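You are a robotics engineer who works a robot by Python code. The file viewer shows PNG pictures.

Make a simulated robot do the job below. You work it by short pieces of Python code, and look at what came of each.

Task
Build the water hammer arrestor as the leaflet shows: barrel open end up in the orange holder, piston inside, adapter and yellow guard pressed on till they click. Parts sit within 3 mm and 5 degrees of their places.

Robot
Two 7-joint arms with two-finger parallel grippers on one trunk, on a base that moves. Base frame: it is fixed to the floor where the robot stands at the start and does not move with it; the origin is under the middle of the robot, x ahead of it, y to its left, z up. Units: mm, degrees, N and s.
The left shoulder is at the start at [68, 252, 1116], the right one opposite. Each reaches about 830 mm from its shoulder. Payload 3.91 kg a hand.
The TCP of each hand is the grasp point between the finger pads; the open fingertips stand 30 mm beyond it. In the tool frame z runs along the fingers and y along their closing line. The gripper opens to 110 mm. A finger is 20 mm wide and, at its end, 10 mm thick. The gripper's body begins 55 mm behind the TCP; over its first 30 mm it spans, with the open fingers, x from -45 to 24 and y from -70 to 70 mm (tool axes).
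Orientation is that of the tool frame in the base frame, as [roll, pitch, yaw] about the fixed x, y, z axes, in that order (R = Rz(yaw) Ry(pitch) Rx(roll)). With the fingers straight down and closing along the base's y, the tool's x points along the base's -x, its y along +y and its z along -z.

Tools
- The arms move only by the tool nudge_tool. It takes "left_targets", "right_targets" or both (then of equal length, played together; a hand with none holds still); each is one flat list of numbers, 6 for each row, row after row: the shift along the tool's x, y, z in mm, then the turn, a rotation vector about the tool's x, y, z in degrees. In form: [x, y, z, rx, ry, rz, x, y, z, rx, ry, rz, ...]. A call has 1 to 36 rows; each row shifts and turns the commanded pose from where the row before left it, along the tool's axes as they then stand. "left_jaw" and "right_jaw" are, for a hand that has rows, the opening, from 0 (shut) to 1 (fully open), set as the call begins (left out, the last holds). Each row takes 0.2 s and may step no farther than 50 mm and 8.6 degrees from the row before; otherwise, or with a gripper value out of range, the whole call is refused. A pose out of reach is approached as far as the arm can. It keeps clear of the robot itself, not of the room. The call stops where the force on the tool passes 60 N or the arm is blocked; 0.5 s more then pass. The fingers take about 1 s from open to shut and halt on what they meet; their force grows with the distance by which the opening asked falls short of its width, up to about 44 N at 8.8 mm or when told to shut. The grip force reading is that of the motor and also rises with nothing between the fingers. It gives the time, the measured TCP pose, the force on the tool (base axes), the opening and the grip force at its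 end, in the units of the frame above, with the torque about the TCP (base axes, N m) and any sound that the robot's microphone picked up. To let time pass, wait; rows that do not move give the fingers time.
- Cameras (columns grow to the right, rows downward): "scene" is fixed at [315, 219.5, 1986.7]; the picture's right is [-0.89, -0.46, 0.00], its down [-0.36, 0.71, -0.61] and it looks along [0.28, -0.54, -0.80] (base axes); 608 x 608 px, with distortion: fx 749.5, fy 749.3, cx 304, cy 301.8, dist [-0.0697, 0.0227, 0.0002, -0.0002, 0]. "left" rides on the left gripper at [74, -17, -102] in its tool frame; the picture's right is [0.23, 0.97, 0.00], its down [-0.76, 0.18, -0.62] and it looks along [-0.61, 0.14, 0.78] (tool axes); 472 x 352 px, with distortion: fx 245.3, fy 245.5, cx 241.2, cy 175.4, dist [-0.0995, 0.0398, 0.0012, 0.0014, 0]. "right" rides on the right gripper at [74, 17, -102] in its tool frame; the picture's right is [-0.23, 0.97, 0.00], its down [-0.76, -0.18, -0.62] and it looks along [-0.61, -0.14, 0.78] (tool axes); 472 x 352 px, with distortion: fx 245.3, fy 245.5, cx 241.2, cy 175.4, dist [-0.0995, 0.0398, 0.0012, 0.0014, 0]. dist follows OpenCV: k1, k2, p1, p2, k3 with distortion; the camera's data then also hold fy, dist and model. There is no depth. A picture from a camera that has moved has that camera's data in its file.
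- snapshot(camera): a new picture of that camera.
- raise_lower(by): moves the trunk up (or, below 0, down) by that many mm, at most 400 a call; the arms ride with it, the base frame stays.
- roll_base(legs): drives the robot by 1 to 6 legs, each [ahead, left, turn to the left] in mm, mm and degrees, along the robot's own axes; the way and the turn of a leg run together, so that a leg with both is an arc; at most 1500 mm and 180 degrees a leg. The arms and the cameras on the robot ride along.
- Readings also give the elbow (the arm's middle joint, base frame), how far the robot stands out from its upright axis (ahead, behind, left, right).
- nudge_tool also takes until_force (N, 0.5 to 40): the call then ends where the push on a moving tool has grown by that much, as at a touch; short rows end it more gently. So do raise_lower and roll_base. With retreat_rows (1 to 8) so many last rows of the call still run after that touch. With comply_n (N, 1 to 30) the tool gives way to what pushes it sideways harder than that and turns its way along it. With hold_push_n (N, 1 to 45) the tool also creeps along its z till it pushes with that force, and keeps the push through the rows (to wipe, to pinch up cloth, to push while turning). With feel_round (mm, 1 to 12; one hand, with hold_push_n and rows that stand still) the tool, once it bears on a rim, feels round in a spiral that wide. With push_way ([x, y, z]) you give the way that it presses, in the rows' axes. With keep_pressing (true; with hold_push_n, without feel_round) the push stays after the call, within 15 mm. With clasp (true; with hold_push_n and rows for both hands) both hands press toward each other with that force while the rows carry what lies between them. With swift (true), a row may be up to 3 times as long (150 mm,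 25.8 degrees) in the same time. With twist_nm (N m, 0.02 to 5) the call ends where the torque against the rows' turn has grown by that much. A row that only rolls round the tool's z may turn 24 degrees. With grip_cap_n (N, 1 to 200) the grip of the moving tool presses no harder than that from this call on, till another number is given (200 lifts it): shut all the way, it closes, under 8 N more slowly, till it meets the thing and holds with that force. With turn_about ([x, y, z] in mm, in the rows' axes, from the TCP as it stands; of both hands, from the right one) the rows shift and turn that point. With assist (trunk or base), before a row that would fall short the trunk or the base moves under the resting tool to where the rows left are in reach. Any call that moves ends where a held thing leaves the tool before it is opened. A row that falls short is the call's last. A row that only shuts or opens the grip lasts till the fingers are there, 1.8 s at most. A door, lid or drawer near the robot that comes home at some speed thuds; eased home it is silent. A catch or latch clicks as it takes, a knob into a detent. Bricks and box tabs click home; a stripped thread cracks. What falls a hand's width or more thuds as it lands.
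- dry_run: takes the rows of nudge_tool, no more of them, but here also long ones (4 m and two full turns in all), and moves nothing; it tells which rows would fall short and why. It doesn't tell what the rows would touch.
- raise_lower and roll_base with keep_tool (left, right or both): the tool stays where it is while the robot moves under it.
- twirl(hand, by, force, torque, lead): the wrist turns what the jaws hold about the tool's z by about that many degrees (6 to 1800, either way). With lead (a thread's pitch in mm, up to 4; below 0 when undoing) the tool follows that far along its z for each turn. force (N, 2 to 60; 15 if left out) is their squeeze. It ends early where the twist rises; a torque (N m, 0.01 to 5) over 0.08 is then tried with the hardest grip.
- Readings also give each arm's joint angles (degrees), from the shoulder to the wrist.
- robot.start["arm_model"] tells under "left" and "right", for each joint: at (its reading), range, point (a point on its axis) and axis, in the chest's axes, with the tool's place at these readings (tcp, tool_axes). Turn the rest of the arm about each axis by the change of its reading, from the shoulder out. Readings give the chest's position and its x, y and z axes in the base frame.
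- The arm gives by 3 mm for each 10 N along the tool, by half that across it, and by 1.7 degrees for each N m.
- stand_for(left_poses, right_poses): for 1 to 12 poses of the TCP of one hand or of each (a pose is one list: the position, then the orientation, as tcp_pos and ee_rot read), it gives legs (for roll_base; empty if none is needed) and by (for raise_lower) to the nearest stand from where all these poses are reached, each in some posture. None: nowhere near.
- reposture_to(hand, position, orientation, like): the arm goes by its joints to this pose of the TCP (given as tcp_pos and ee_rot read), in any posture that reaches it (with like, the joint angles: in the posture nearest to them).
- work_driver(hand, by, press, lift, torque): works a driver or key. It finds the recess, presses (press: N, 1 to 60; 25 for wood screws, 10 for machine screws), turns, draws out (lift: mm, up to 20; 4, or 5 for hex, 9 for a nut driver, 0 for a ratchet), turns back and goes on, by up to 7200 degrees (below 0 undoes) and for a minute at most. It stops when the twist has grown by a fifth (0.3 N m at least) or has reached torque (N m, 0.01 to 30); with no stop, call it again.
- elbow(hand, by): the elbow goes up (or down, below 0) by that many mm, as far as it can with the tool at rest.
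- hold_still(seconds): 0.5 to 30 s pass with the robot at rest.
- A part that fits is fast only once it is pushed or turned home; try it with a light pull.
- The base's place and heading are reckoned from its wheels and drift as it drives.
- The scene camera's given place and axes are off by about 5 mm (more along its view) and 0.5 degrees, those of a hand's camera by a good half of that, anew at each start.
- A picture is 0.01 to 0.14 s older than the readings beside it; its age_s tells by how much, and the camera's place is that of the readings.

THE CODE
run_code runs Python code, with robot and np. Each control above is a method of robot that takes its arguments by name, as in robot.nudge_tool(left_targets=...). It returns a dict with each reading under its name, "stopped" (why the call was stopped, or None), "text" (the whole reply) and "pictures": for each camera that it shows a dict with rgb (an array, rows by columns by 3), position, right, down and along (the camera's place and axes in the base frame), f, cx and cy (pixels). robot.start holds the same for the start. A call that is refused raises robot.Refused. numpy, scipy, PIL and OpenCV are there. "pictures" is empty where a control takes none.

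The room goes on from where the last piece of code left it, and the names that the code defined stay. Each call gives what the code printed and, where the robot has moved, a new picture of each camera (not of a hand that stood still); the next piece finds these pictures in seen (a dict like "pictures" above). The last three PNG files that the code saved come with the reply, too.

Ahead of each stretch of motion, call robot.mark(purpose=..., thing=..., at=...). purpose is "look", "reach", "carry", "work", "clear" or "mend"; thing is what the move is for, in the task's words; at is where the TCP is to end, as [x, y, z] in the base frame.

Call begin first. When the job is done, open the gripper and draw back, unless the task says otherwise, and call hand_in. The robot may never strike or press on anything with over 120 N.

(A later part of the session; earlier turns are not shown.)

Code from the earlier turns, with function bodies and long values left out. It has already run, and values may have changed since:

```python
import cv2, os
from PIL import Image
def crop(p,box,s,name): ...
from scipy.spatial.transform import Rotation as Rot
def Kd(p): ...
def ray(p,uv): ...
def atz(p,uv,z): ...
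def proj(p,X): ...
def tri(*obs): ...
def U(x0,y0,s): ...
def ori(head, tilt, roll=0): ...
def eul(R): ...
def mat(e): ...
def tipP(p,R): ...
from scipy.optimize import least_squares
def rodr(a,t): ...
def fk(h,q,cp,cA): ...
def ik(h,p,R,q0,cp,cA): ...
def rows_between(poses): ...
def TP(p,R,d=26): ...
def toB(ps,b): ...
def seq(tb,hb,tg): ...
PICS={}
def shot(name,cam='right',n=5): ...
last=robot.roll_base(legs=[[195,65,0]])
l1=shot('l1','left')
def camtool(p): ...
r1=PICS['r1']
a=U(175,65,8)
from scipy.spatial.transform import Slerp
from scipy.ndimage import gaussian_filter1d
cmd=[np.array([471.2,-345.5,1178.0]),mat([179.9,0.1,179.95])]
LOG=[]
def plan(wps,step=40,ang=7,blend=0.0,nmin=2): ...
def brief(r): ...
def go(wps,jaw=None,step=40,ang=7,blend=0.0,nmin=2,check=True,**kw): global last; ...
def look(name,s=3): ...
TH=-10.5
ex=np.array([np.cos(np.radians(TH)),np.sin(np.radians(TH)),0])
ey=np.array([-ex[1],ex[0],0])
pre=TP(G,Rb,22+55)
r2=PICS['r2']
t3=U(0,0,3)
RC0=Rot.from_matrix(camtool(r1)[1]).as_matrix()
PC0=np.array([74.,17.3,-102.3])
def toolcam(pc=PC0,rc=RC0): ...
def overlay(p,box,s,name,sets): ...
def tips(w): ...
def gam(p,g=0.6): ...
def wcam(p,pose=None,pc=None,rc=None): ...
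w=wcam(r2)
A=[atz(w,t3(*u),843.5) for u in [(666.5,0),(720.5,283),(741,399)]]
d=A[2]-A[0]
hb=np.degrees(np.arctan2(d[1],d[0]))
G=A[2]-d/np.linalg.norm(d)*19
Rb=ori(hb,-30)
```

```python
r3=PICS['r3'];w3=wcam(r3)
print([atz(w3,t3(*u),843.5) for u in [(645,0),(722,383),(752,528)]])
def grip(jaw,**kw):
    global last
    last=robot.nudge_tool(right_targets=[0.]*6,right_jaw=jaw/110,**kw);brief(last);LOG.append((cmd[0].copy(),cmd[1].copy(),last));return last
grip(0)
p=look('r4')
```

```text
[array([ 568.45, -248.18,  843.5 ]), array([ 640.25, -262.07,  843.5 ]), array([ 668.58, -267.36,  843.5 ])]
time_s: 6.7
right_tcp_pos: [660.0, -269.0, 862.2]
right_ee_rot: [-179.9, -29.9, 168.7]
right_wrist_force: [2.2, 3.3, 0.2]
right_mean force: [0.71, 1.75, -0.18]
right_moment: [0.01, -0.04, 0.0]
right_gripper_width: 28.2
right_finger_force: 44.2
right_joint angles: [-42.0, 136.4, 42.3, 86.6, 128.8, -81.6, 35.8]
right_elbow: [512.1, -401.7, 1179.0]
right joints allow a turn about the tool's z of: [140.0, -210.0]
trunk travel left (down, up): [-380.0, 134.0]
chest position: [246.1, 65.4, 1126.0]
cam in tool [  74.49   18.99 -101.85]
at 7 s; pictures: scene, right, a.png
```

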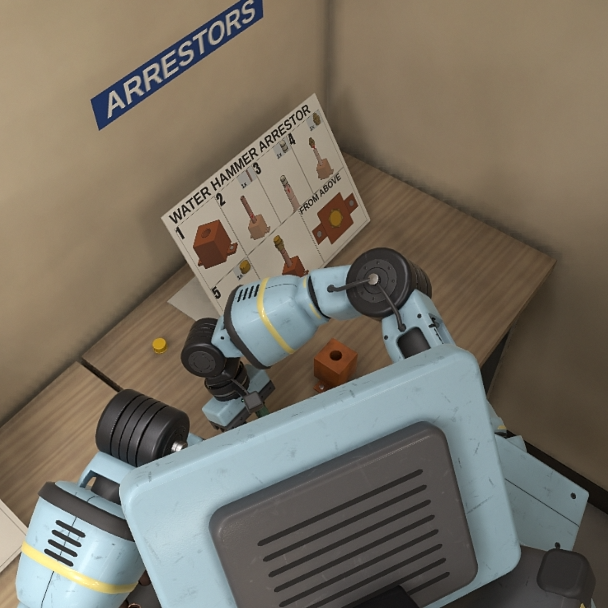

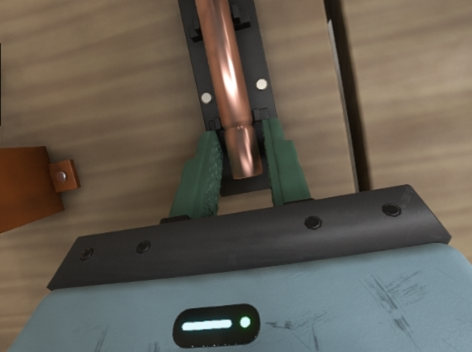

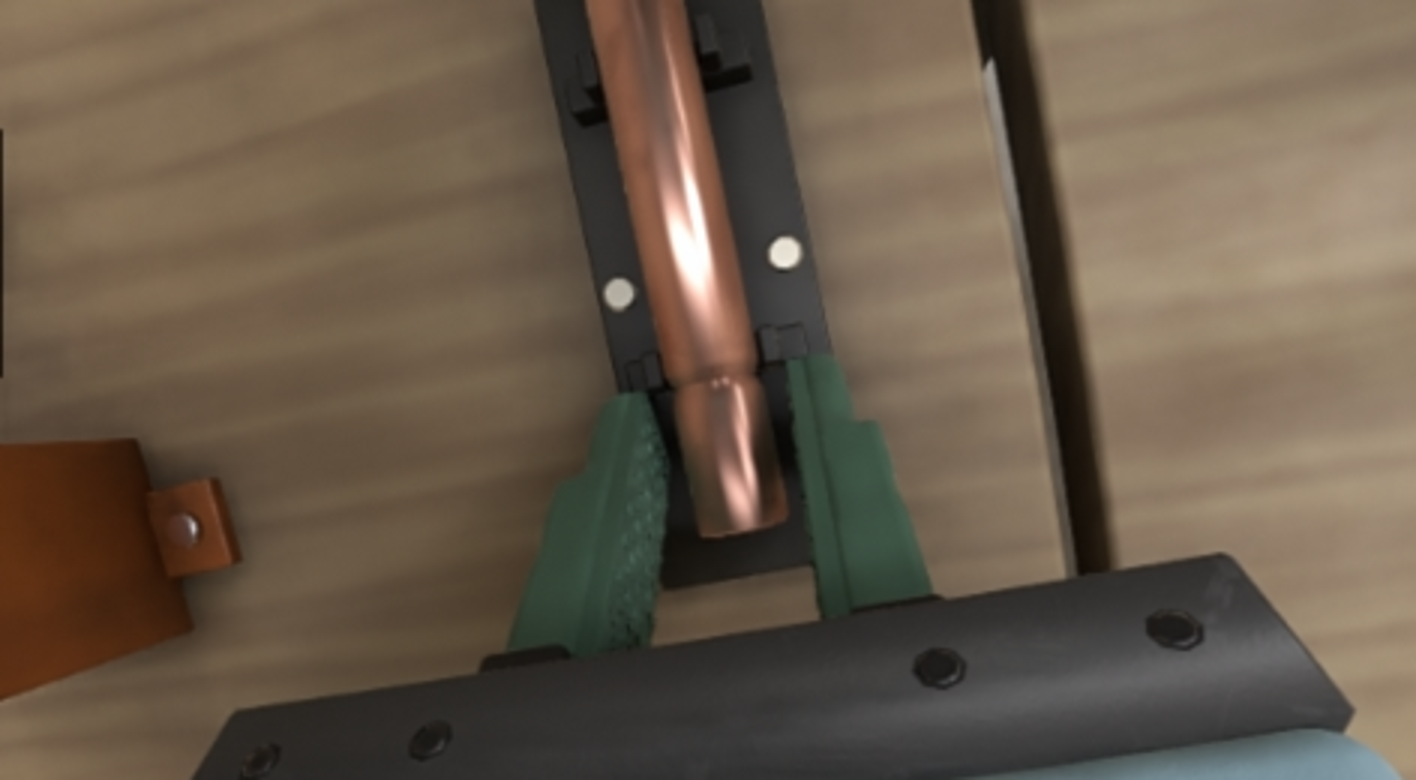

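```python
print(tri((wcam(r2),t3(795,274)),(w3,t3(818,358))),tri((wcam(r2),t3(754,246)),(w3,t3(765,328))),cmd[0]+cmd[1]@[10,14,30])
eb=np.array([np.cos(np.radians(hb)),np.sin(np.radians(hb)),0])
tgt=(cmd[0]+eb*4.5+ey*1.2+[0,0,0.5],cmd[1])
robot.mark(purpose='mend',thing='barrel',at=list(map(float,tgt[0])))
def go_wait(wps,jaw,wait=1,step=40,ang=7,blend=0.0,nmin=2,**kw):
    global last
    ps=[tuple(cmd)]*wait+plan(wps,step,ang,blend,nmin);rows=rows_between([tuple(cmd)]+ps)
    rows[:6*wait]=[0.]*(6*wait)
    d=robot.dry_run(right_targets=rows)['text']
    if 'every row' not in d: raise RuntimeError(d)
    last=robot.nudge_tool(right_targets=rows,right_jaw=jaw/110,**kw)
    cmd[0],cmd[1]=ps[-1];brief(last);print('stopped',last['stopped'],'cmd',cmd[0],'meas-cmd',np.array(last['right_tcp_pos'])-cmd[0],Rot.from_matrix(mat(last['right_ee_rot'])@cmd[1].T).as_rotvec(degrees=True))
    LOG.append((cmd[0].copy(),cmd[1].copy(),last));return last
go_wait([tgt],36)
grip(0)
p=look('r5')
```

```text
(array([ 641.46, -243.33,  819.39]), [0.8, 0.8]) (array([ 631.92, -251.41,  828.97]), [0.7, 0.7]) [ 640.2  -249.46  839.84]
time_s: 7.9
right_tcp_pos: [664.2, -268.7, 862.2]
right_ee_rot: [-179.9, -29.9, 168.8]
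right_wrist_force: [-0.1, -0.9, -0.6]
right_moment: [0.01, 0.01, -0.01]
right_gripper_width: 36.2
right_finger_force: 0.0
right_joint angles: [-42.3, 136.9, 42.5, 85.5, 129.0, -81.9, 35.3]
right_elbow: [513.0, -399.8, 1183.0]
right joints allow a turn about the tool's z of: [140.0, -210.0]
trunk travel left (down, up): [-380.0, 134.0]
chest position: [246.1, 65.1, 1126.0]
stopped None cmd [ 665.36 -267.44  861.32] meas-cmd [-1.16 -1.26  0.88] [-0.1  -0.08 -0.06]
time_s: 8.4
right_tcp_pos: [664.2, -268.8, 862.2]
right_ee_rot: [-179.9, -29.9, 168.8]
right_wrist_force: [-0.5, 0.5, -0.6]
right_mean force: [-0.06, 0.23, 0.04]
right_moment: [-0.01, 0.02, 0.01]
right_gripper_width: 17.7
right_finger_force: 43.9
right_joint angles: [-42.3, 136.9, 42.5, 85.5, 129.0, -81.9, 35.3]
right_elbow: [514.1, -401.3, 1177.6]
right joints allow a turn about the tool's z of: [140.0, -210.0]
trunk travel left (down, up): [-380.0, 134.0]
chest position: [246.0, 65.0, 1126.0]
cam in tool [  74.43   18.52 -102.  ]
at 8 s; pictures: scene, right, a.png
```

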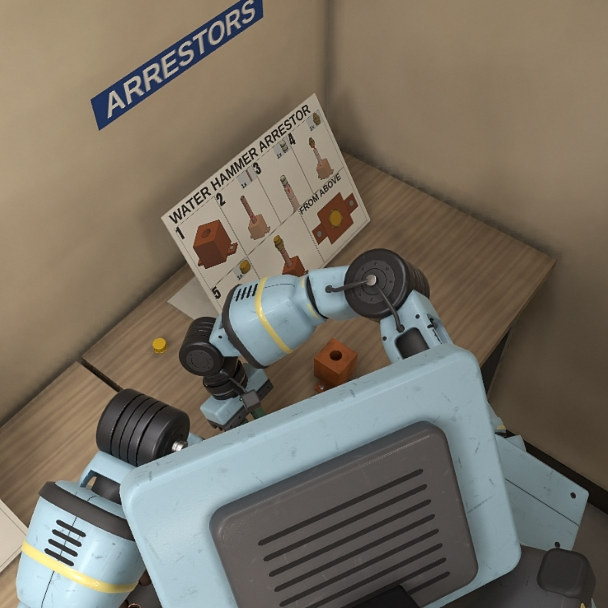

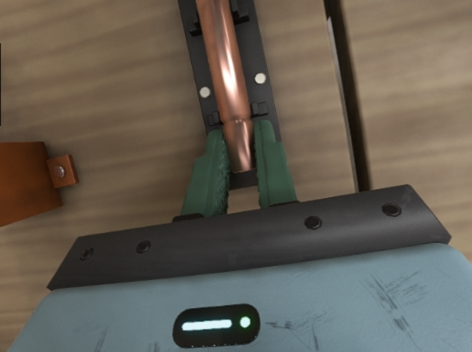

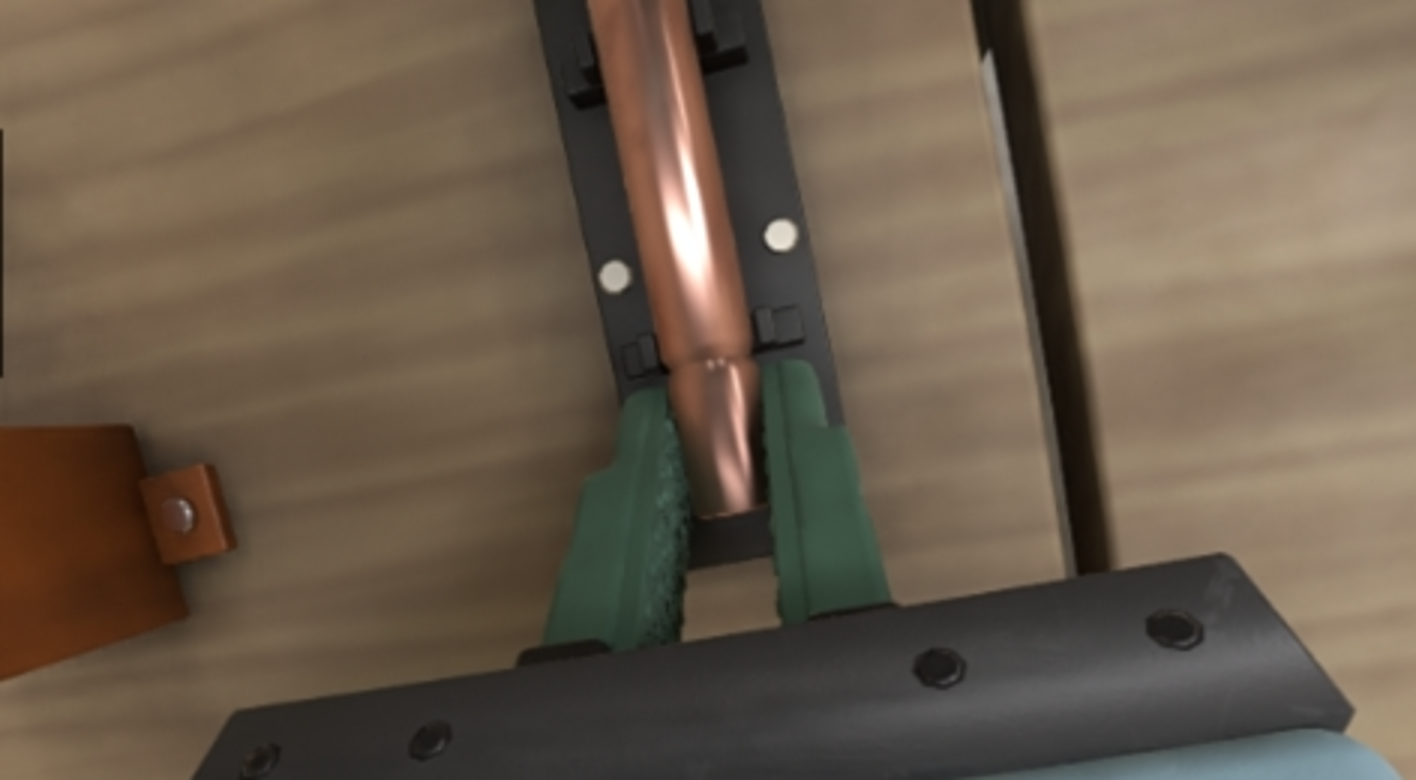

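```python
G=cmd[0]+cmd[1][:,2]*20.5
HOLE=np.array([611.5,-449.0,877.])
Rp=ori(-10,60)
wps=[TP(G+[0,0,45],cmd[1],20.5),TP([640,-335,1005],ori(-10,12),20.5),TP(HOLE+[0,0,134],Rp,20.5)]
for pp,RR in plan(wps,blend=0.6): print(pp+RR@(np.array([0,0,20.5])+115.5*np.array([.866,0,.5])))
robot.mark(purpose='carry',thing='barrel',at=list(map(float,TP(HOLE+[0,0,68],Rp,20.5)[0])))
go(wps,blend=0.6)
p=look('r6')
```

```text
[ 541.86 -243.64  858.58]
[ 541.21 -246.68  881.92]
[ 539.95 -256.07  893.07]
[ 539.87 -267.9   898.32]
[ 541.39 -280.12  903.9 ]
[ 544.42 -292.61  910.33]
[ 548.85 -305.37  917.61]
[ 554.38 -319.12  922.78]
[ 560.49 -335.47  919.05]
[ 567.28 -353.27  911.33]
[ 574.85 -371.32  904.71]
[ 583.02 -389.48  899.74]
[ 591.61 -407.71  896.46]
[ 600.41 -425.98  894.93]
[ 607.83 -441.33  895.  ]
[ 611.5 -449.   895.5]
time_s: 9.6
right_tcp_pos: [654.9, -289.4, 945.1]
right_ee_rot: [179.8, -16.3, 169.2]
right_wrist_force: [-0.7, 0.3, -0.3]
right_moment: [-0.01, -0.03, -0.05]
right_gripper_width: 0.0
right_finger_force: 30.6
right_joint angles: [-25.0, 127.3, 40.8, 99.6, 120.9, -81.0, 41.8]
right_elbow: [450.5, -439.8, 1225.3]
right joints allow a turn about the tool's z of: [140.0, -220.0]
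trunk travel left (down, up): [-380.0, 134.0]
chest position: [246.8, 64.3, 1125.1]
stopped in row 4 (right hand): the held thing left the tool; the commanded pose is now the measured one
stopped stopped in row 4 (right hand): the held thing left the tool; the commanded pose is now the measured one cmd [ 594.02 -445.92 1021.25] meas-cmd [ 60.88 156.52 -76.15] [13.97 75.01 -0.6 ]
cam in tool [  73.96   16.72 -102.09]
at 10 s; pictures: scene, right, a.png
```

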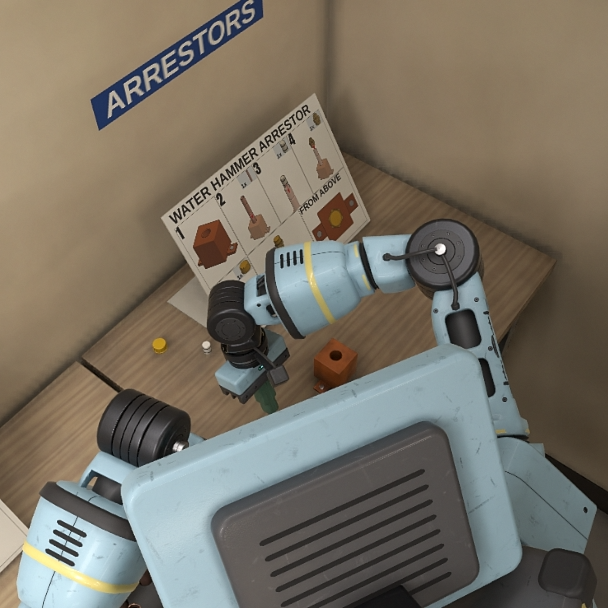

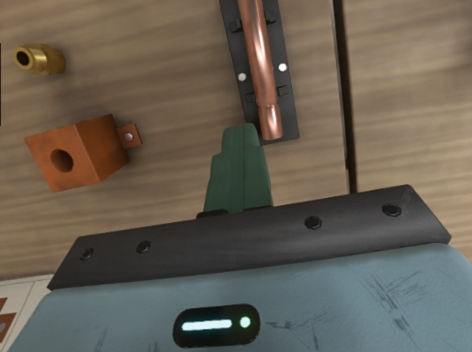

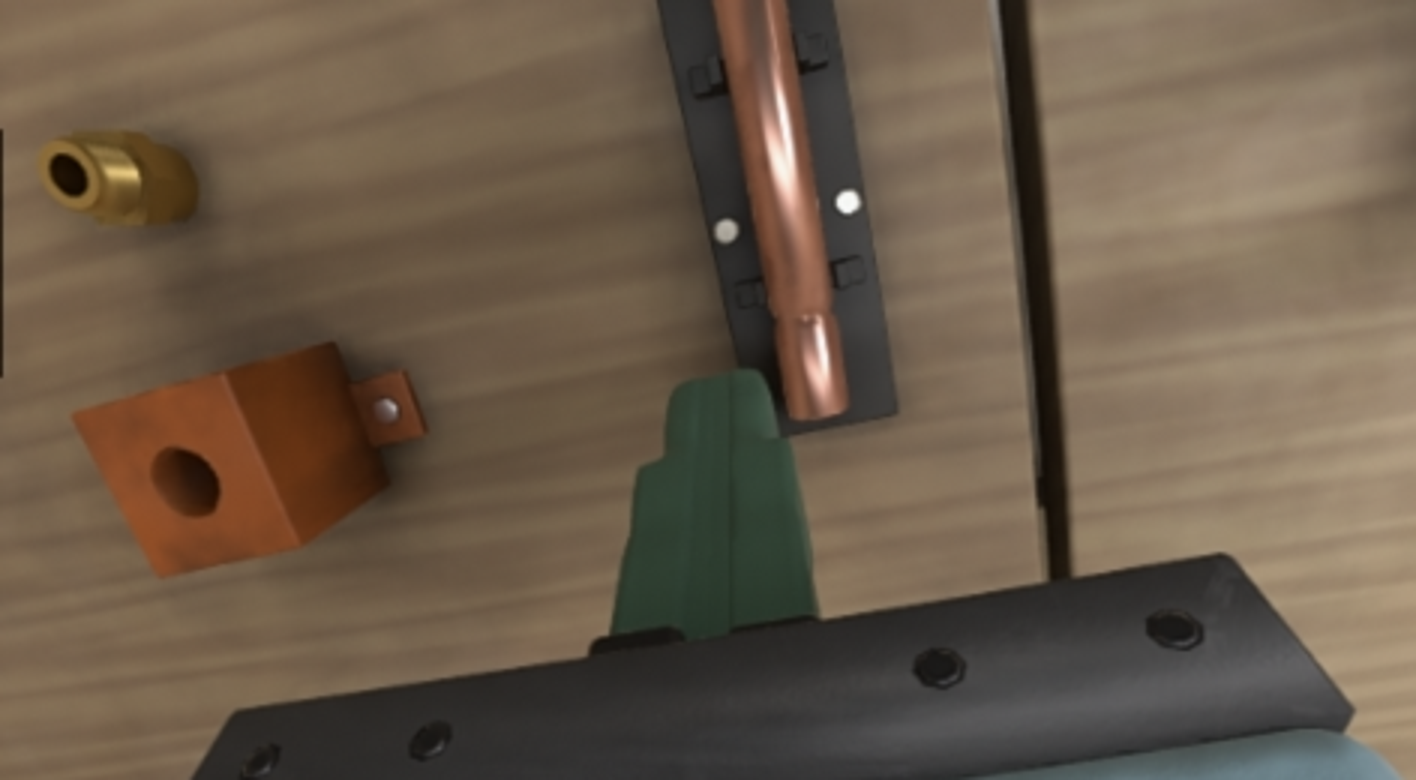

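```python
r6=PICS['r6'];print(last['text'])
cmd[0]=np.array(last['right_tcp_pos']);cmd[1]=mat(last['right_ee_rot']);r6['cmd']=(cmd[0].copy(),cmd[1].copy())
l2=shot('l2','left');print(l2['position'],l1['position'])
crop(gam(r6),(200,0,320,160),7,'a.png')
im=np.hstack([gam(l1)['rgb'][0:80,45:115],gam(l2)['rgb'][0:80,45:115]]);crop(im,(0,0,140,80),10,'b.png')
crop(gam(r3),(170,0,300,200),6,'c.png')
```

```text
time_s: 9.6
left_tcp_pos: [619.3, -15.7, 1134.1]
left_ee_rot: [180.0, -0.1, 179.9]
left_wrist_force: [0.8, -0.7, -1.0]
left_moment: [-0.01, -0.01, -0.01]
left_gripper_width: 110.1
left_finger_force: 0.0
left_joint angles: [132.9, -3.6, -69.9, 79.8, -78.4, 110.9, -91.9]
left_elbow: [580.0, 268.3, 1207.9]
right_tcp_pos: [654.9, -289.4, 945.1]
right_ee_rot: [179.8, -16.3, 169.2]
right_wrist_force: [-0.7, 0.3, -0.3]
right_moment: [-0.01, -0.03, -0.05]
right_gripper_width: 0.0
right_finger_force: 30.6
right_joint angles: [-25.0, 127.3, 40.8, 99.6, 120.9, -81.0, 41.8]
right_elbow: [450.5, -439.8, 1225.3]
right joints allow a turn about the tool's z of: [140.0, -220.0]
trunk travel left (down, up): [-380.0, 134.0]
robot x, y, heading: [191.6, 68.3, -0.3]
stands out: [571.0, 298.0, 311.0, 585.0]
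chest position: [246.8, 64.3, 1125.1]
chest axes: [[0.8788, 0.0004, -0.4772], [-0.0004, 1.0, 0.0002], [0.4772, 0.0, 0.8788]]
stopped in row 4 (right hand): the held thing left the tool; the commanded pose is now the measured one
[ 545.   -31.8 1235.1] [ 545.4  -31.6 1235.6]
at 10 s; pictures: a.png, b.png, c.png
```

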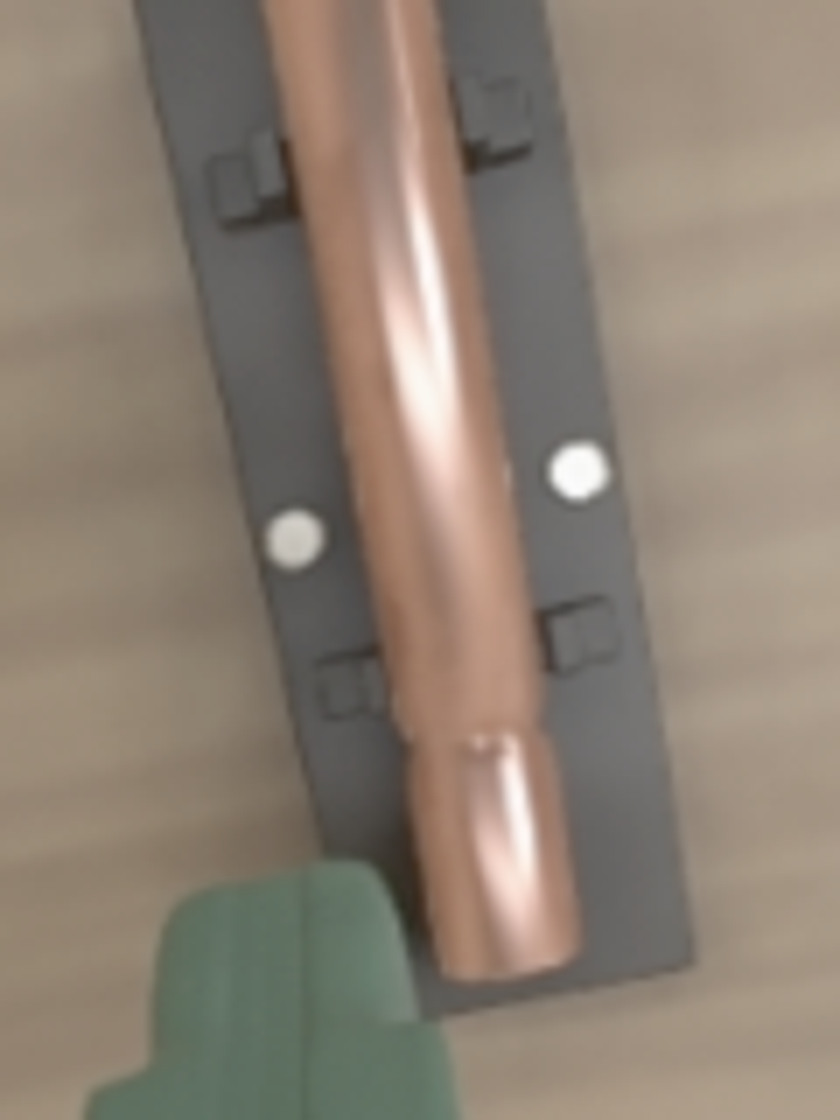

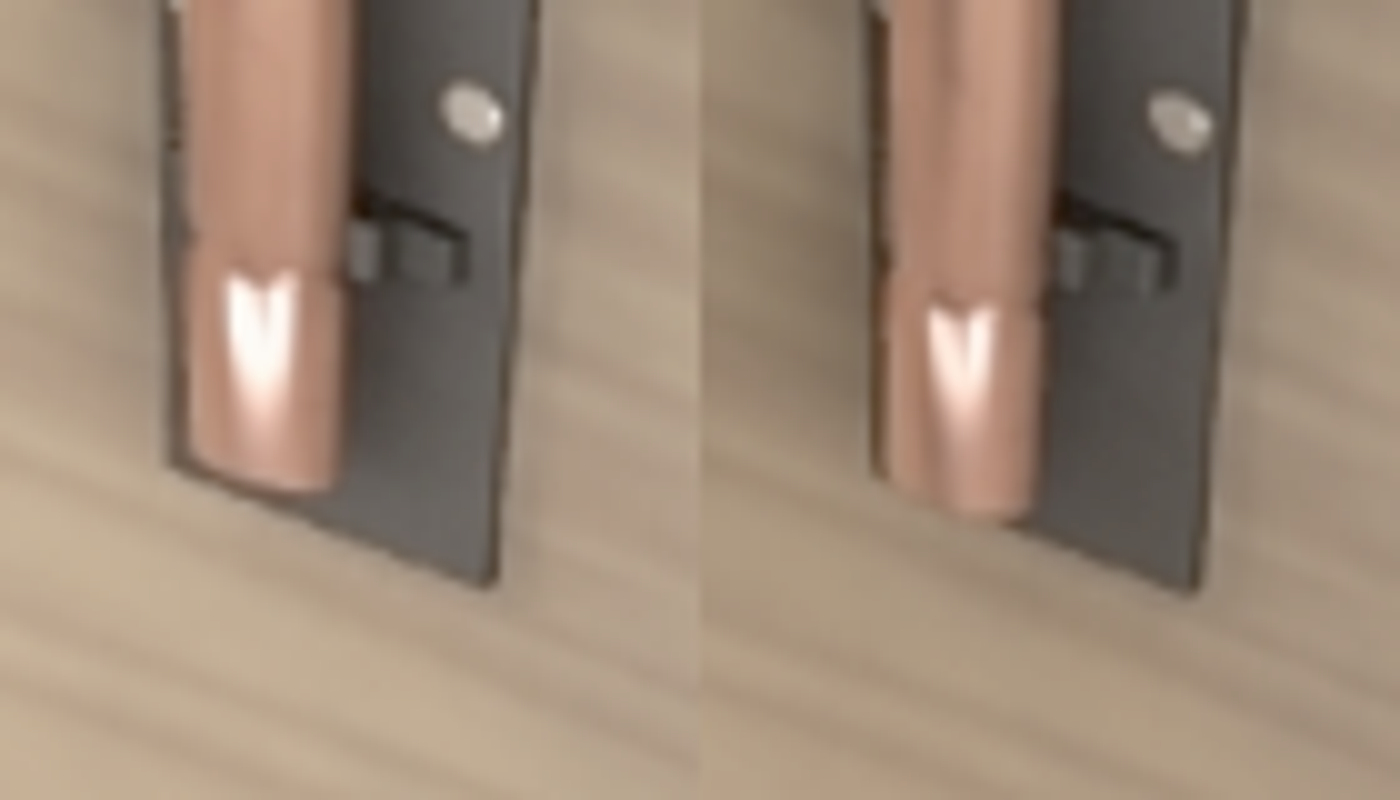

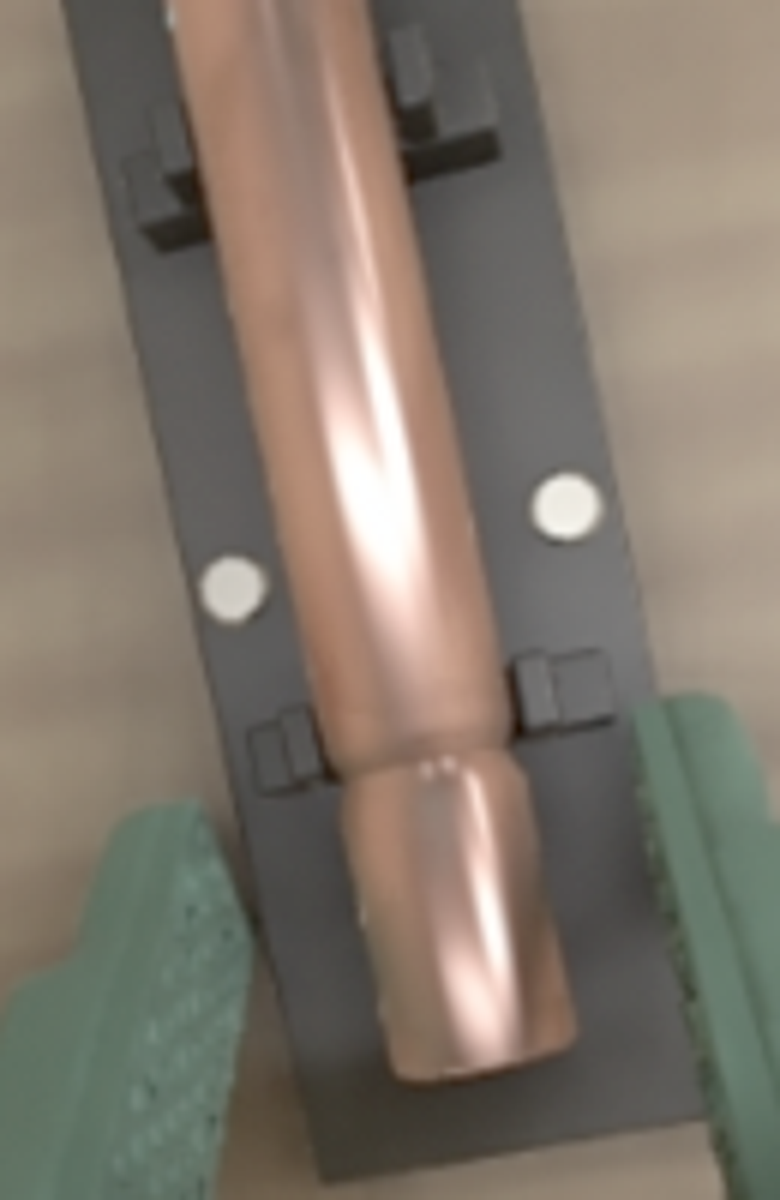

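```python
def cent(p,uv,rad,thr=0.5):
    g=p['rgb'].astype(float)[:,:,2];u,v=uv
    for i in range(3):
        yy,xx=np.mgrid[:g.shape[0],:g.shape[1]];m=(xx-u)**2+(yy-v)**2<rad**2
        lo=np.percentile(g[m],15);hi=np.percentile(g[m],92);w=np.clip((g-lo)/(hi-lo)*2-0.5,0,1)*m
        u,v=(w*xx).sum()/w.sum(),(w*yy).sum()/w.sum()
    return (u,v)
r5=PICS['r5'];c7=U(200,0,7);c6=U(170,0,6);lb=U(45,0,10)
OBS={'sL':{'r1':cent(r1,a(928,364),3.5),'r2':cent(r2,t3(646,224),5.5),'r3':cent(r3,t3(626,294),6.7),'r5':cent(r5,t3(615,276),6.7),'r6':cent(r6,t3(726,231),5.5)},
'sR':{'r1':cent(r1,a(1082,356),2.8),'r2':cent(r2,t3(777,193),5.5),'r3':cent(r3,t3(793,253),6.7),'r5':cent(r5,t3(780,235),6.7),'r6':cent(r6,t3(848,201),5.5),'l1':lb(471,113)},
'pL':{'r1':a(886,600),'r2':U(140,90,6)(511,388),'r3':c6(320,1183),'l1':lb(167,465)},
'pR':{'r1':a(1070,595),'r6':c7(696,965),'l1':lb(497,592)},
'hs':{'r1':a(415,486),'r2':t3(281,416),'r3':t3(186,530),'r5':t3(177,514),'r6':t3(387,410)},
'hNL':{'r1':a(341,490),'r2':t3(75,327),'r6':t3(224,373)},
'hFL':{'r1':a(360,694),'r2':t3(130,533),'r6':t3(302,546)},
'hNR':{'r1':a(110,503),'r6':t3(72,414)},
'hFR':{'r1':a(140,701),'r6':t3(161,578)},
'hole':{'r1':a(236,601),'r6':t3(185,482)},
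'hNLb':{'r1':a(358,385),'r2':t3(242,345),'r3':t3(140,440),'r5':t3(132,425),'r6':t3(334,342)},
'hFLb':{'r2':t3(281,506),'r3':t3(198,633),'r5':t3(189,616),'r6':t3(389,486)},
'postR':{'r3':c6(548,650),'l1':lb(382,226)},
'postR2':{'r3':c6(556,725),'l1':lb(380,282)},
'blockR':{'r3':c6(613,712),'l1':lb(452,287),'r6':c7(617,655)},
'bend':{'r3':c6(487,1052),'l1':lb(262,465),'r1':a(996,590)},
'adtop':{'r1':a(139,190),'r6':t3(69,175)},
}
l1['tcp']=np.array([620,-16,1133.5])
def ba(OBS,sp=1.0,sr=0.12,verbose=True):
    cams=sorted({c for o in OBS.values() for c in o});pts=list(OBS)
    X0=[tri(*[(PICS[c],uv) for c,uv in OBS[k].items()])[0] for k in pts]
    def mk(x):
        out={}
        for i,c in enumerate(cams):
            p=PICS[c];R=np.array([p['right'],p['down'],p['along']]);pos=p['position']+x[6+6*i:9+6*i]
            if c[0]=='r': pos=pos+R.T@x[:3];R=Rot.from_rotvec(x[3:6],degrees=True).as_matrix()@R
            R=Rot.from_rotvec(x[9+6*i:12+6*i],degrees=True).as_matrix()@R
            d=dict(p);d.update(position=pos,right=R[0],down=R[1],along=R[2]);out[c]=d
        return out
    n0=6+6*len(cams)
    def f(x):
        C=mk(x);X=x[n0:].reshape(-1,3);res=[x[:3]/1.5,x[3:6]/0.3]
        for i,c in enumerate(cams):
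            k=1 if c[0]=='r' else 4
            res+=[x[6+6*i:9+6*i]/sp/k,x[9+6*i:12+6*i]/sr/k]
            idx=[j for j,kk in enumerate(pts) if c in OBS[kk]]
            res.append(((proj(C[c],X[idx])-np.array([OBS[pts[j]][c] for j in idx]))/0.3).ravel())
        return np.concatenate(res)
    sol=least_squares(f,np.r_[np.zeros(n0),np.ravel(X0)],loss='soft_l1');x=sol.x
    X=dict(zip(pts,x[n0:].reshape(-1,3)));C=mk(x)
    if verbose:
        print('mount',x[:6],'cost',sol.cost)
        for i,c in enumerate(cams): print(c,x[6+6*i:12+6*i])
        for k in pts: print(k,X[k],[round(float(np.linalg.norm(proj(C[c],X[k])-uv)),1) for c,uv in OBS[k].items()])
    return X,C,x[:6]
X,C,mnt=ba(OBS)
```

```text
mount [ 0.1   0.01 -1.03 -0.36 -0.02  0.13] cost 13.735165625117377
l1 [ 0.34 -0.74 -1.59  0.05 -0.04 -0.05]
r1 [-0.34 -0.12 -0.24 -0.05  0.02  0.04]
r2 [ 0.54 -0.69 -1.08  0.04  0.02 -0.01]
r3 [ 0.02  0.24  0.67 -0.02 -0.03 -0.02]
r5 [ 0.13  0.03  0.13  0.01  0.02 -0.  ]
r6 [-0.34  0.53  0.4  -0.02 -0.03  0.02]
sL [ 609.35 -276.99  822.08] [0.1, 0.1, 0.1, 0.0, 0.1]
sR [ 616.2  -239.36  821.76] [0.2, 0.1, 0.2, 0.0, 0.0, 0.1]
pL [ 676.43 -295.47  818.75] [0.1, 0.1, 0.0, 0.1]
pR [ 686.37 -246.35  816.41] [0.3, 0.2, 0.1]
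hs [ 614.47 -409.88  823.09] [0.6, 0.2, 0.1, 0.2, 0.4]
hNL [ 586.2  -417.99  874.08] [0.3, 0.1, 0.3]
hFL [ 639.6  -427.88  874.6 ] [0.2, 0.2, 0.5]
hNR [ 576.24 -469.83  875.63] [0.0, 0.0]
hFR [ 630.24 -482.29  873.06] [0.1, 0.0]
hole [ 607.54 -449.52  875.75] [0.0, 0.0]
hNLb [ 585.72 -418.17  816.24] [0.2, 0.1, 0.2, 0.1, 0.3]
hFLb [ 639.62 -429.9   814.42] [0.3, 0.3, 0.2, 0.2]
postR [ 631.38 -247.25  835.25] [0.1, 0.2]
postR2 [ 638.68 -249.26  834.35] [0.1, 0.2]
blockR [ 639.28 -243.15  826.21] [0.2, 0.2, 0.4]
bend [ 666.82 -268.08  839.34] [0.1, 0.1, 0.3]
adtop [ 515.52 -445.26  851.3 ] [0.1, 0.1]
at 10 s; pictures: none, as the robot has not moved
```

```python
r4=PICS['r4']
crop(gam(r4,.45),(195,80,305,200),9,'a.png');crop(gam(r5,.45),(195,80,305,200),9,'b.png')
```

```text
at 10 s; pictures: a.png, b.png
```

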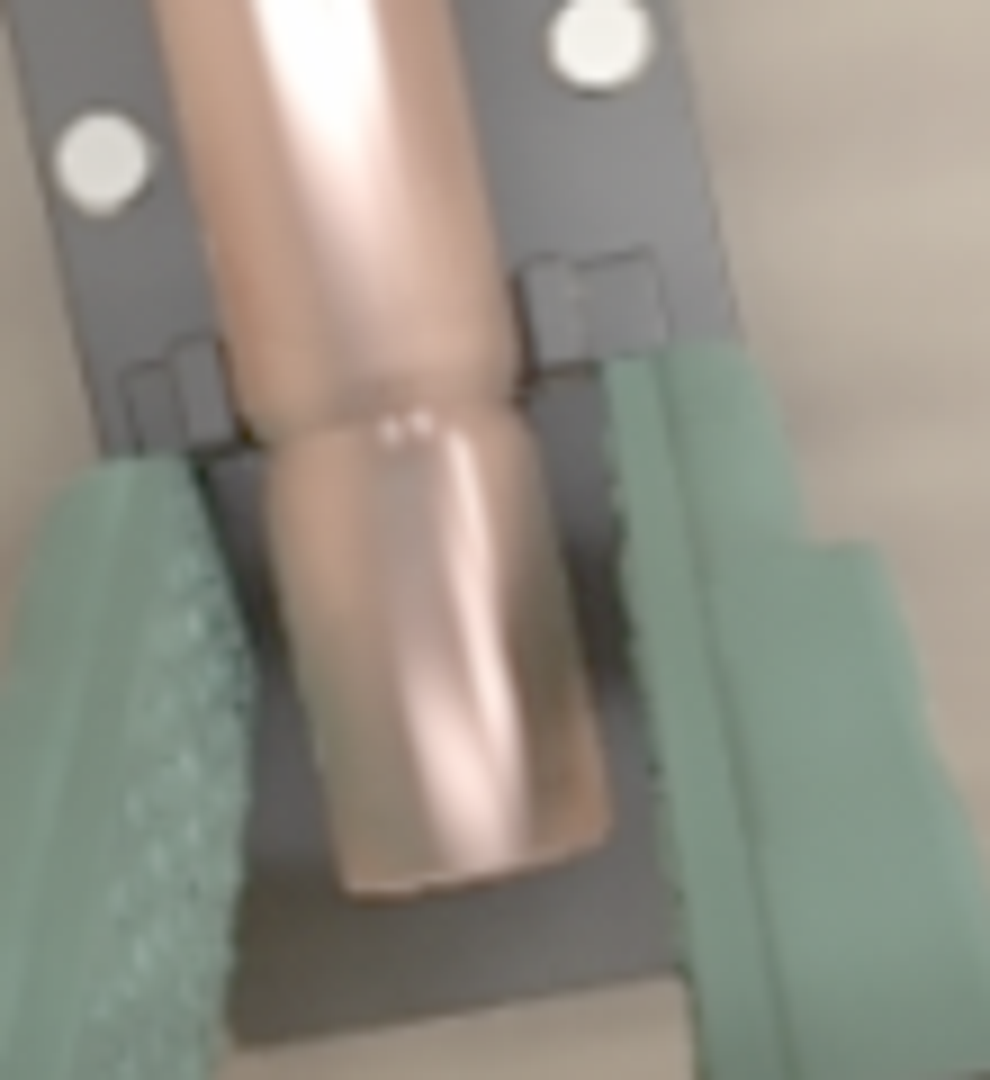

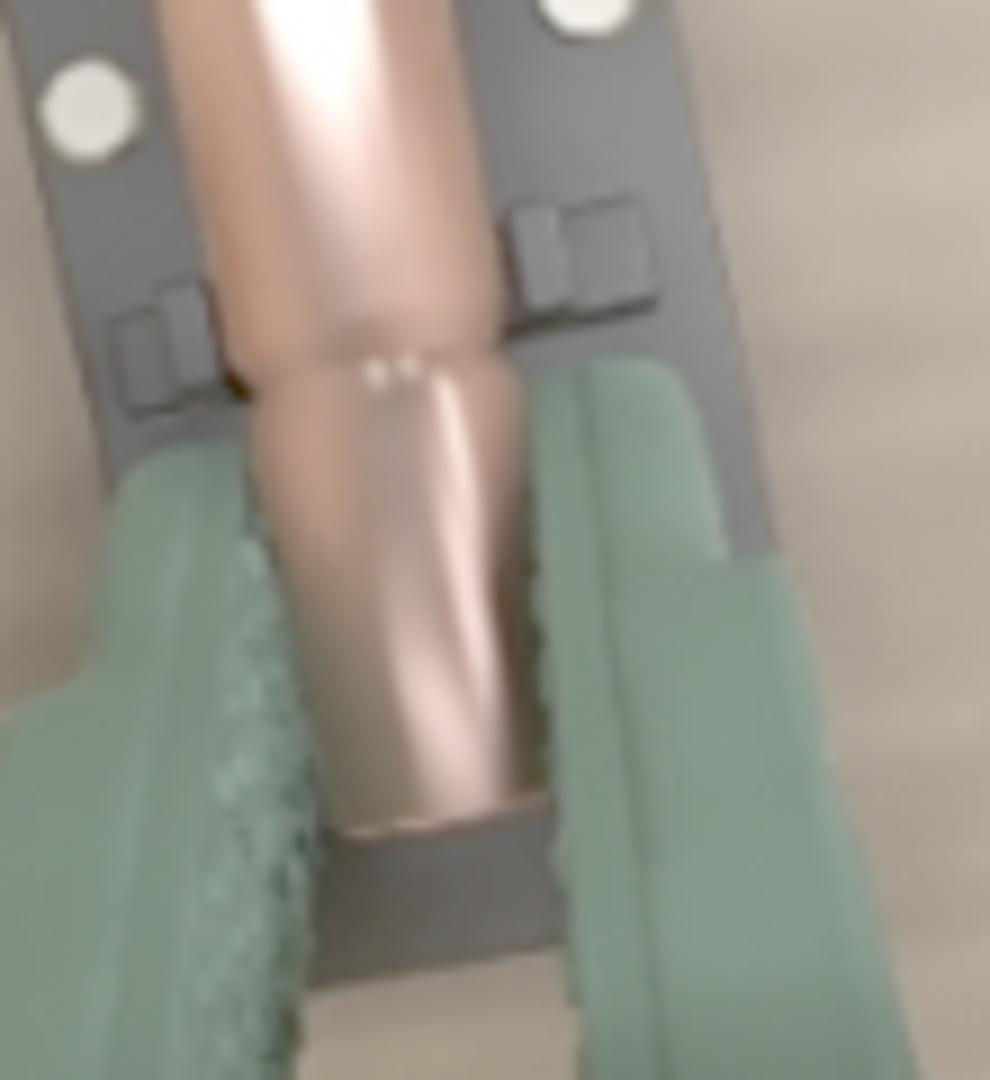

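```python
cmd[0]=np.array([654.6,-289.2,945.4])
hb=-10.8;eb=np.array([np.cos(np.radians(hb)),np.sin(np.radians(hb)),0])
G=(X['sL']+X['sR'])/2-eb*1.0;G[2]=838.3
Rb=ori(hb,-30)
robot.mark(purpose='mend',thing='barrel',at=list(map(float,TP(G,Rb,21)[0])))
go([TP(G,Rb,21+50),TP(G,Rb,21+7)],jaw=36,step=25,ang=5,blend=0.5)
p=look('r7')
```

```text
time_s: 11.2
right_tcp_pos: [625.5, -259.9, 859.5]
right_ee_rot: [179.8, -30.2, 169.1]
right_wrist_force: [-0.5, 0.3, -0.6]
right_moment: [0.0, 0.02, -0.01]
right_gripper_width: 35.9
right_finger_force: 0.1
right_joint angles: [-39.0, 133.4, 40.0, 95.6, 127.3, -78.4, 39.7]
right_elbow: [496.7, -415.3, 1189.3]
right joints allow a turn about the tool's z of: [140.0, -220.0]
trunk travel left (down, up): [-380.0, 134.0]
chest position: [246.0, 65.0, 1125.4]
stopped None cmd [ 625.54 -260.61  862.55] meas-cmd [-0.04  0.71 -3.05] [ 0.21  0.16 -0.2 ]
cam in tool [  73.17   16.66 -104.65]
at 11 s; pictures: scene, right, a.png
```

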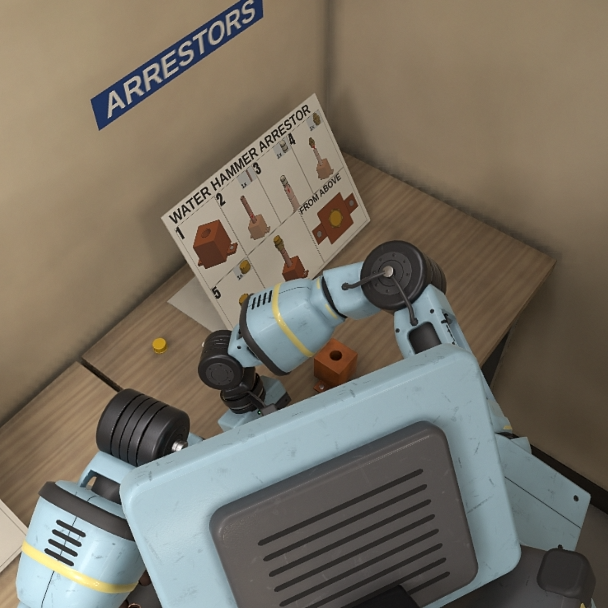

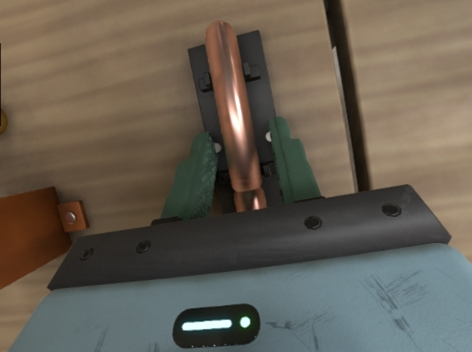

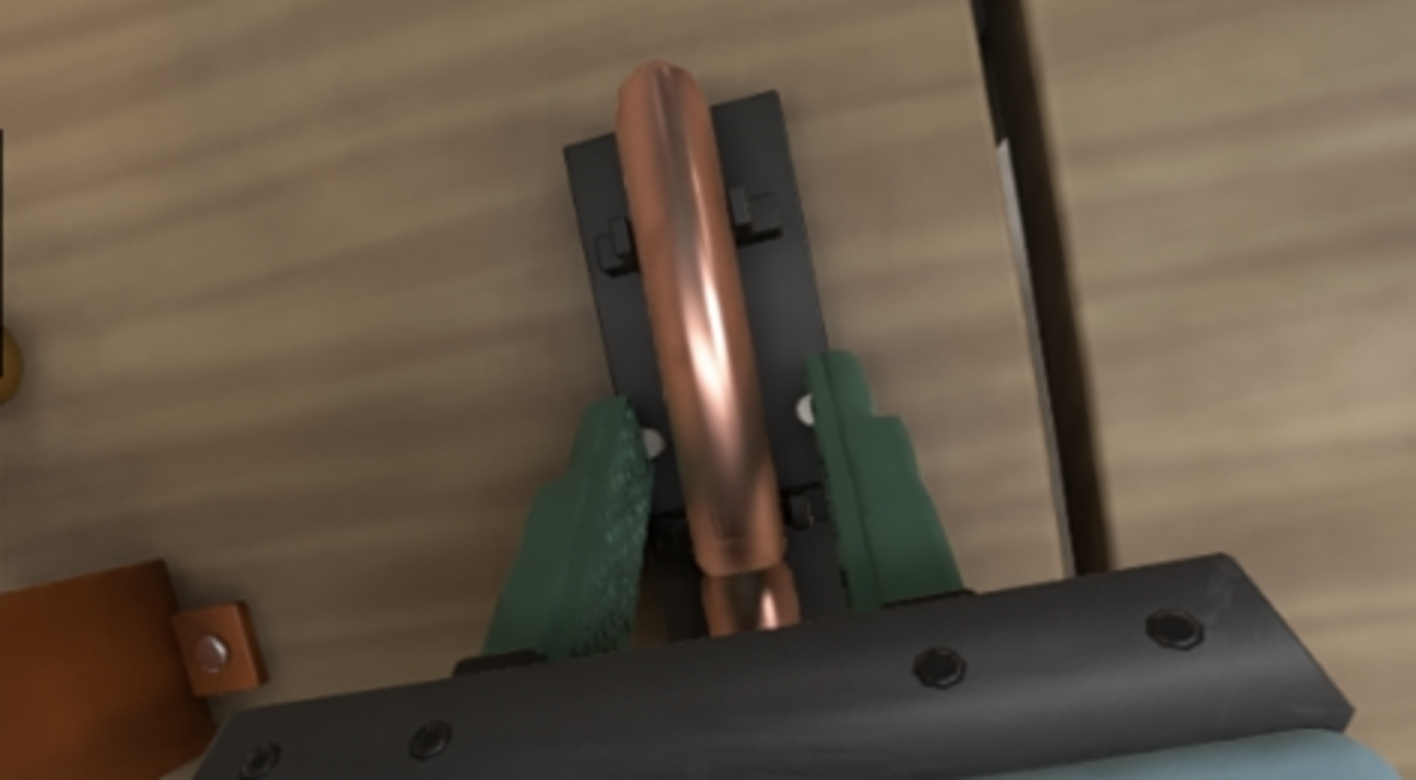

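```python
r7=PICS['r7']
OBS['pNL']={'r1':a(922,73),'r7':t3(563,147)};OBS['pNR']={'r1':a(1136,64),'r7':t3(777,90)}
OBS['hs']['r7']=t3(211,652);OBS['hNLb']['r7']=t3(164,559)
X,C,mnt=ba(OBS,verbose=False);print(C['r7']['position']-r7['R']@PC0,mnt,X['sL'],X['pNL'],X['pNR'],X['pL'])
go([TP(G,Rb,21)],step=5,until_force=5)
if last['stopped'] is None: grip(0)
p=look('r8')
```

```text
[ 626.83 -260.29  861.76] [ 0.1  -0.04 -0.92 -0.34 -0.01  0.14] [ 609.5  -277.15  822.19] [ 539.52 -270.36  818.9 ] [ 548.17 -221.42  817.55] [ 676.54 -295.61  818.89]
time_s: 12.1
right_tcp_pos: [622.7, -259.3, 855.0]
right_ee_rot: [179.8, -30.1, 169.2]
right_wrist_force: [2.2, -0.6, 3.6]
right_moment: [-0.02, -0.02, 0.04]
right_gripper_width: 35.9
right_finger_force: 0.1
right_joint angles: [-39.2, 133.2, 39.8, 96.3, 126.9, -77.6, 40.0]
right_elbow: [497.8, -415.4, 1188.3]
right joints allow a turn about the tool's z of: [140.0, -220.0]
trunk travel left (down, up): [-380.0, 134.0]
chest position: [246.0, 65.1, 1125.4]
stopped None cmd [ 622.11 -259.96  856.49] meas-cmd [ 0.59  0.66 -1.49] [ 0.19  0.07 -0.1 ]
time_s: 12.9
right_tcp_pos: [622.7, -259.4, 855.0]
right_ee_rot: [179.9, -30.0, 169.2]
right_wrist_force: [-0.1, -0.7, 3.0]
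right_mean force: [0.77, -0.36, 3.16]
right_moment: [0.02, -0.07, -0.04]
right_gripper_width: 17.5
right_finger_force: 43.7
right_joint angles: [-39.2, 133.3, 39.8, 96.3, 126.9, -77.6, 40.0]
right_elbow: [497.8, -415.4, 1188.3]
right joints allow a turn about the tool's z of: [140.0, -220.0]
trunk travel left (down, up): [-380.0, 134.0]
chest position: [245.8, 65.0, 1125.4]
cam in tool [  73.51   17.01 -104.18]
at 13 s; pictures: scene, right, a.png
```

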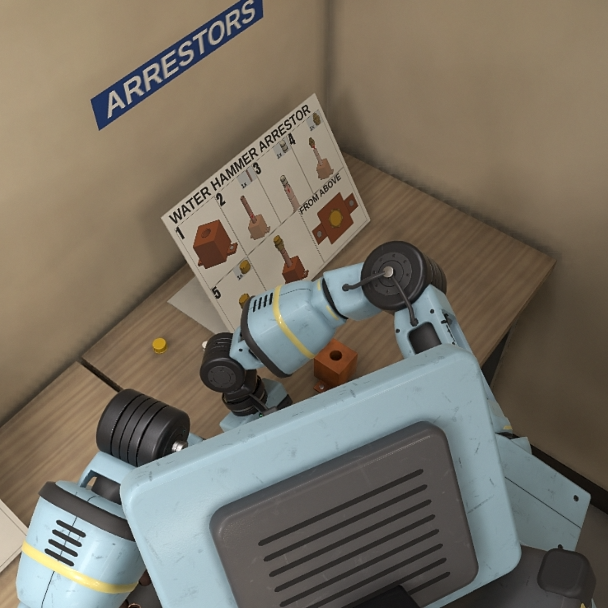

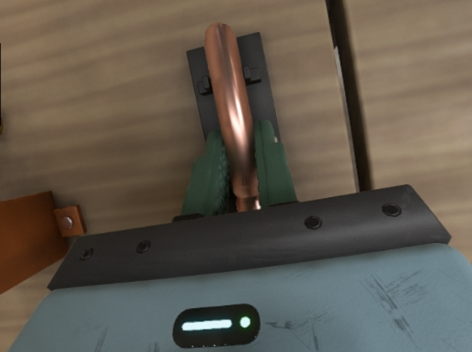

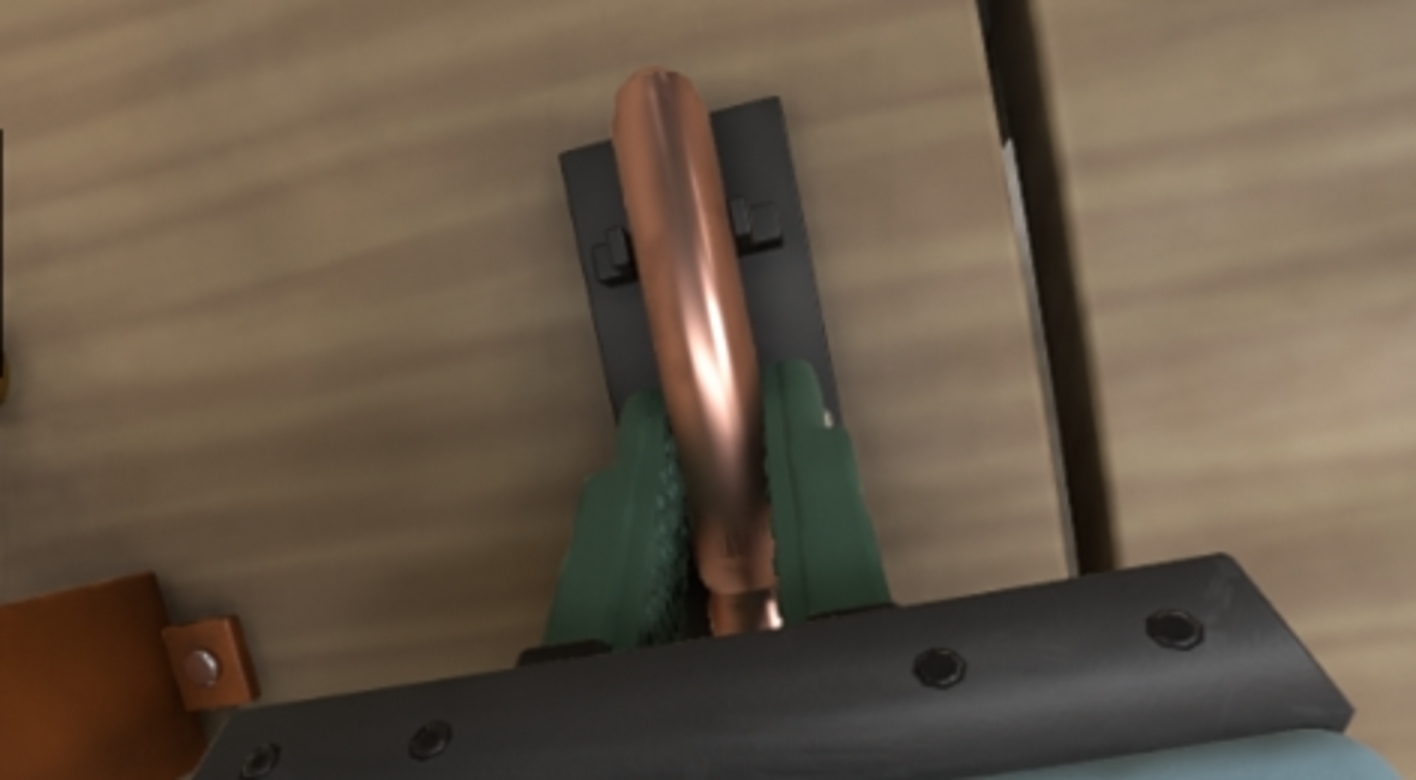

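```python
HOLE=np.array([608.5,-449.5,878.])
robot.mark(purpose='carry',thing='barrel',at=list(map(float,TP(HOLE+[0,0,25],Rp,20)[0])))
go([(cmd[0]+[0,0,28],cmd[1])],step=10)
p=look('r9')
```

```text
time_s: 14.4
right_tcp_pos: [622.9, -259.7, 884.3]
right_ee_rot: [179.9, -30.1, 169.2]
right_wrist_force: [0.6, 0.3, -1.6]
right_moment: [0.0, -0.05, 0.0]
right_gripper_width: 17.5
right_finger_force: 43.7
right_joint angles: [-35.5, 132.3, 40.0, 97.7, 128.0, -80.5, 40.8]
right_elbow: [488.5, -417.3, 1199.6]
right joints allow a turn about the tool's z of: [140.0, -220.0]
trunk travel left (down, up): [-380.0, 134.0]
chest position: [246.1, 64.9, 1125.4]
stopped None cmd [ 622.11 -259.96  884.49] meas-cmd [ 0.79  0.26 -0.19] [ 0.1   0.08 -0.05]
cam in tool [  74.44   17.52 -102.11]
at 14 s; pictures: scene, right, a.png
```

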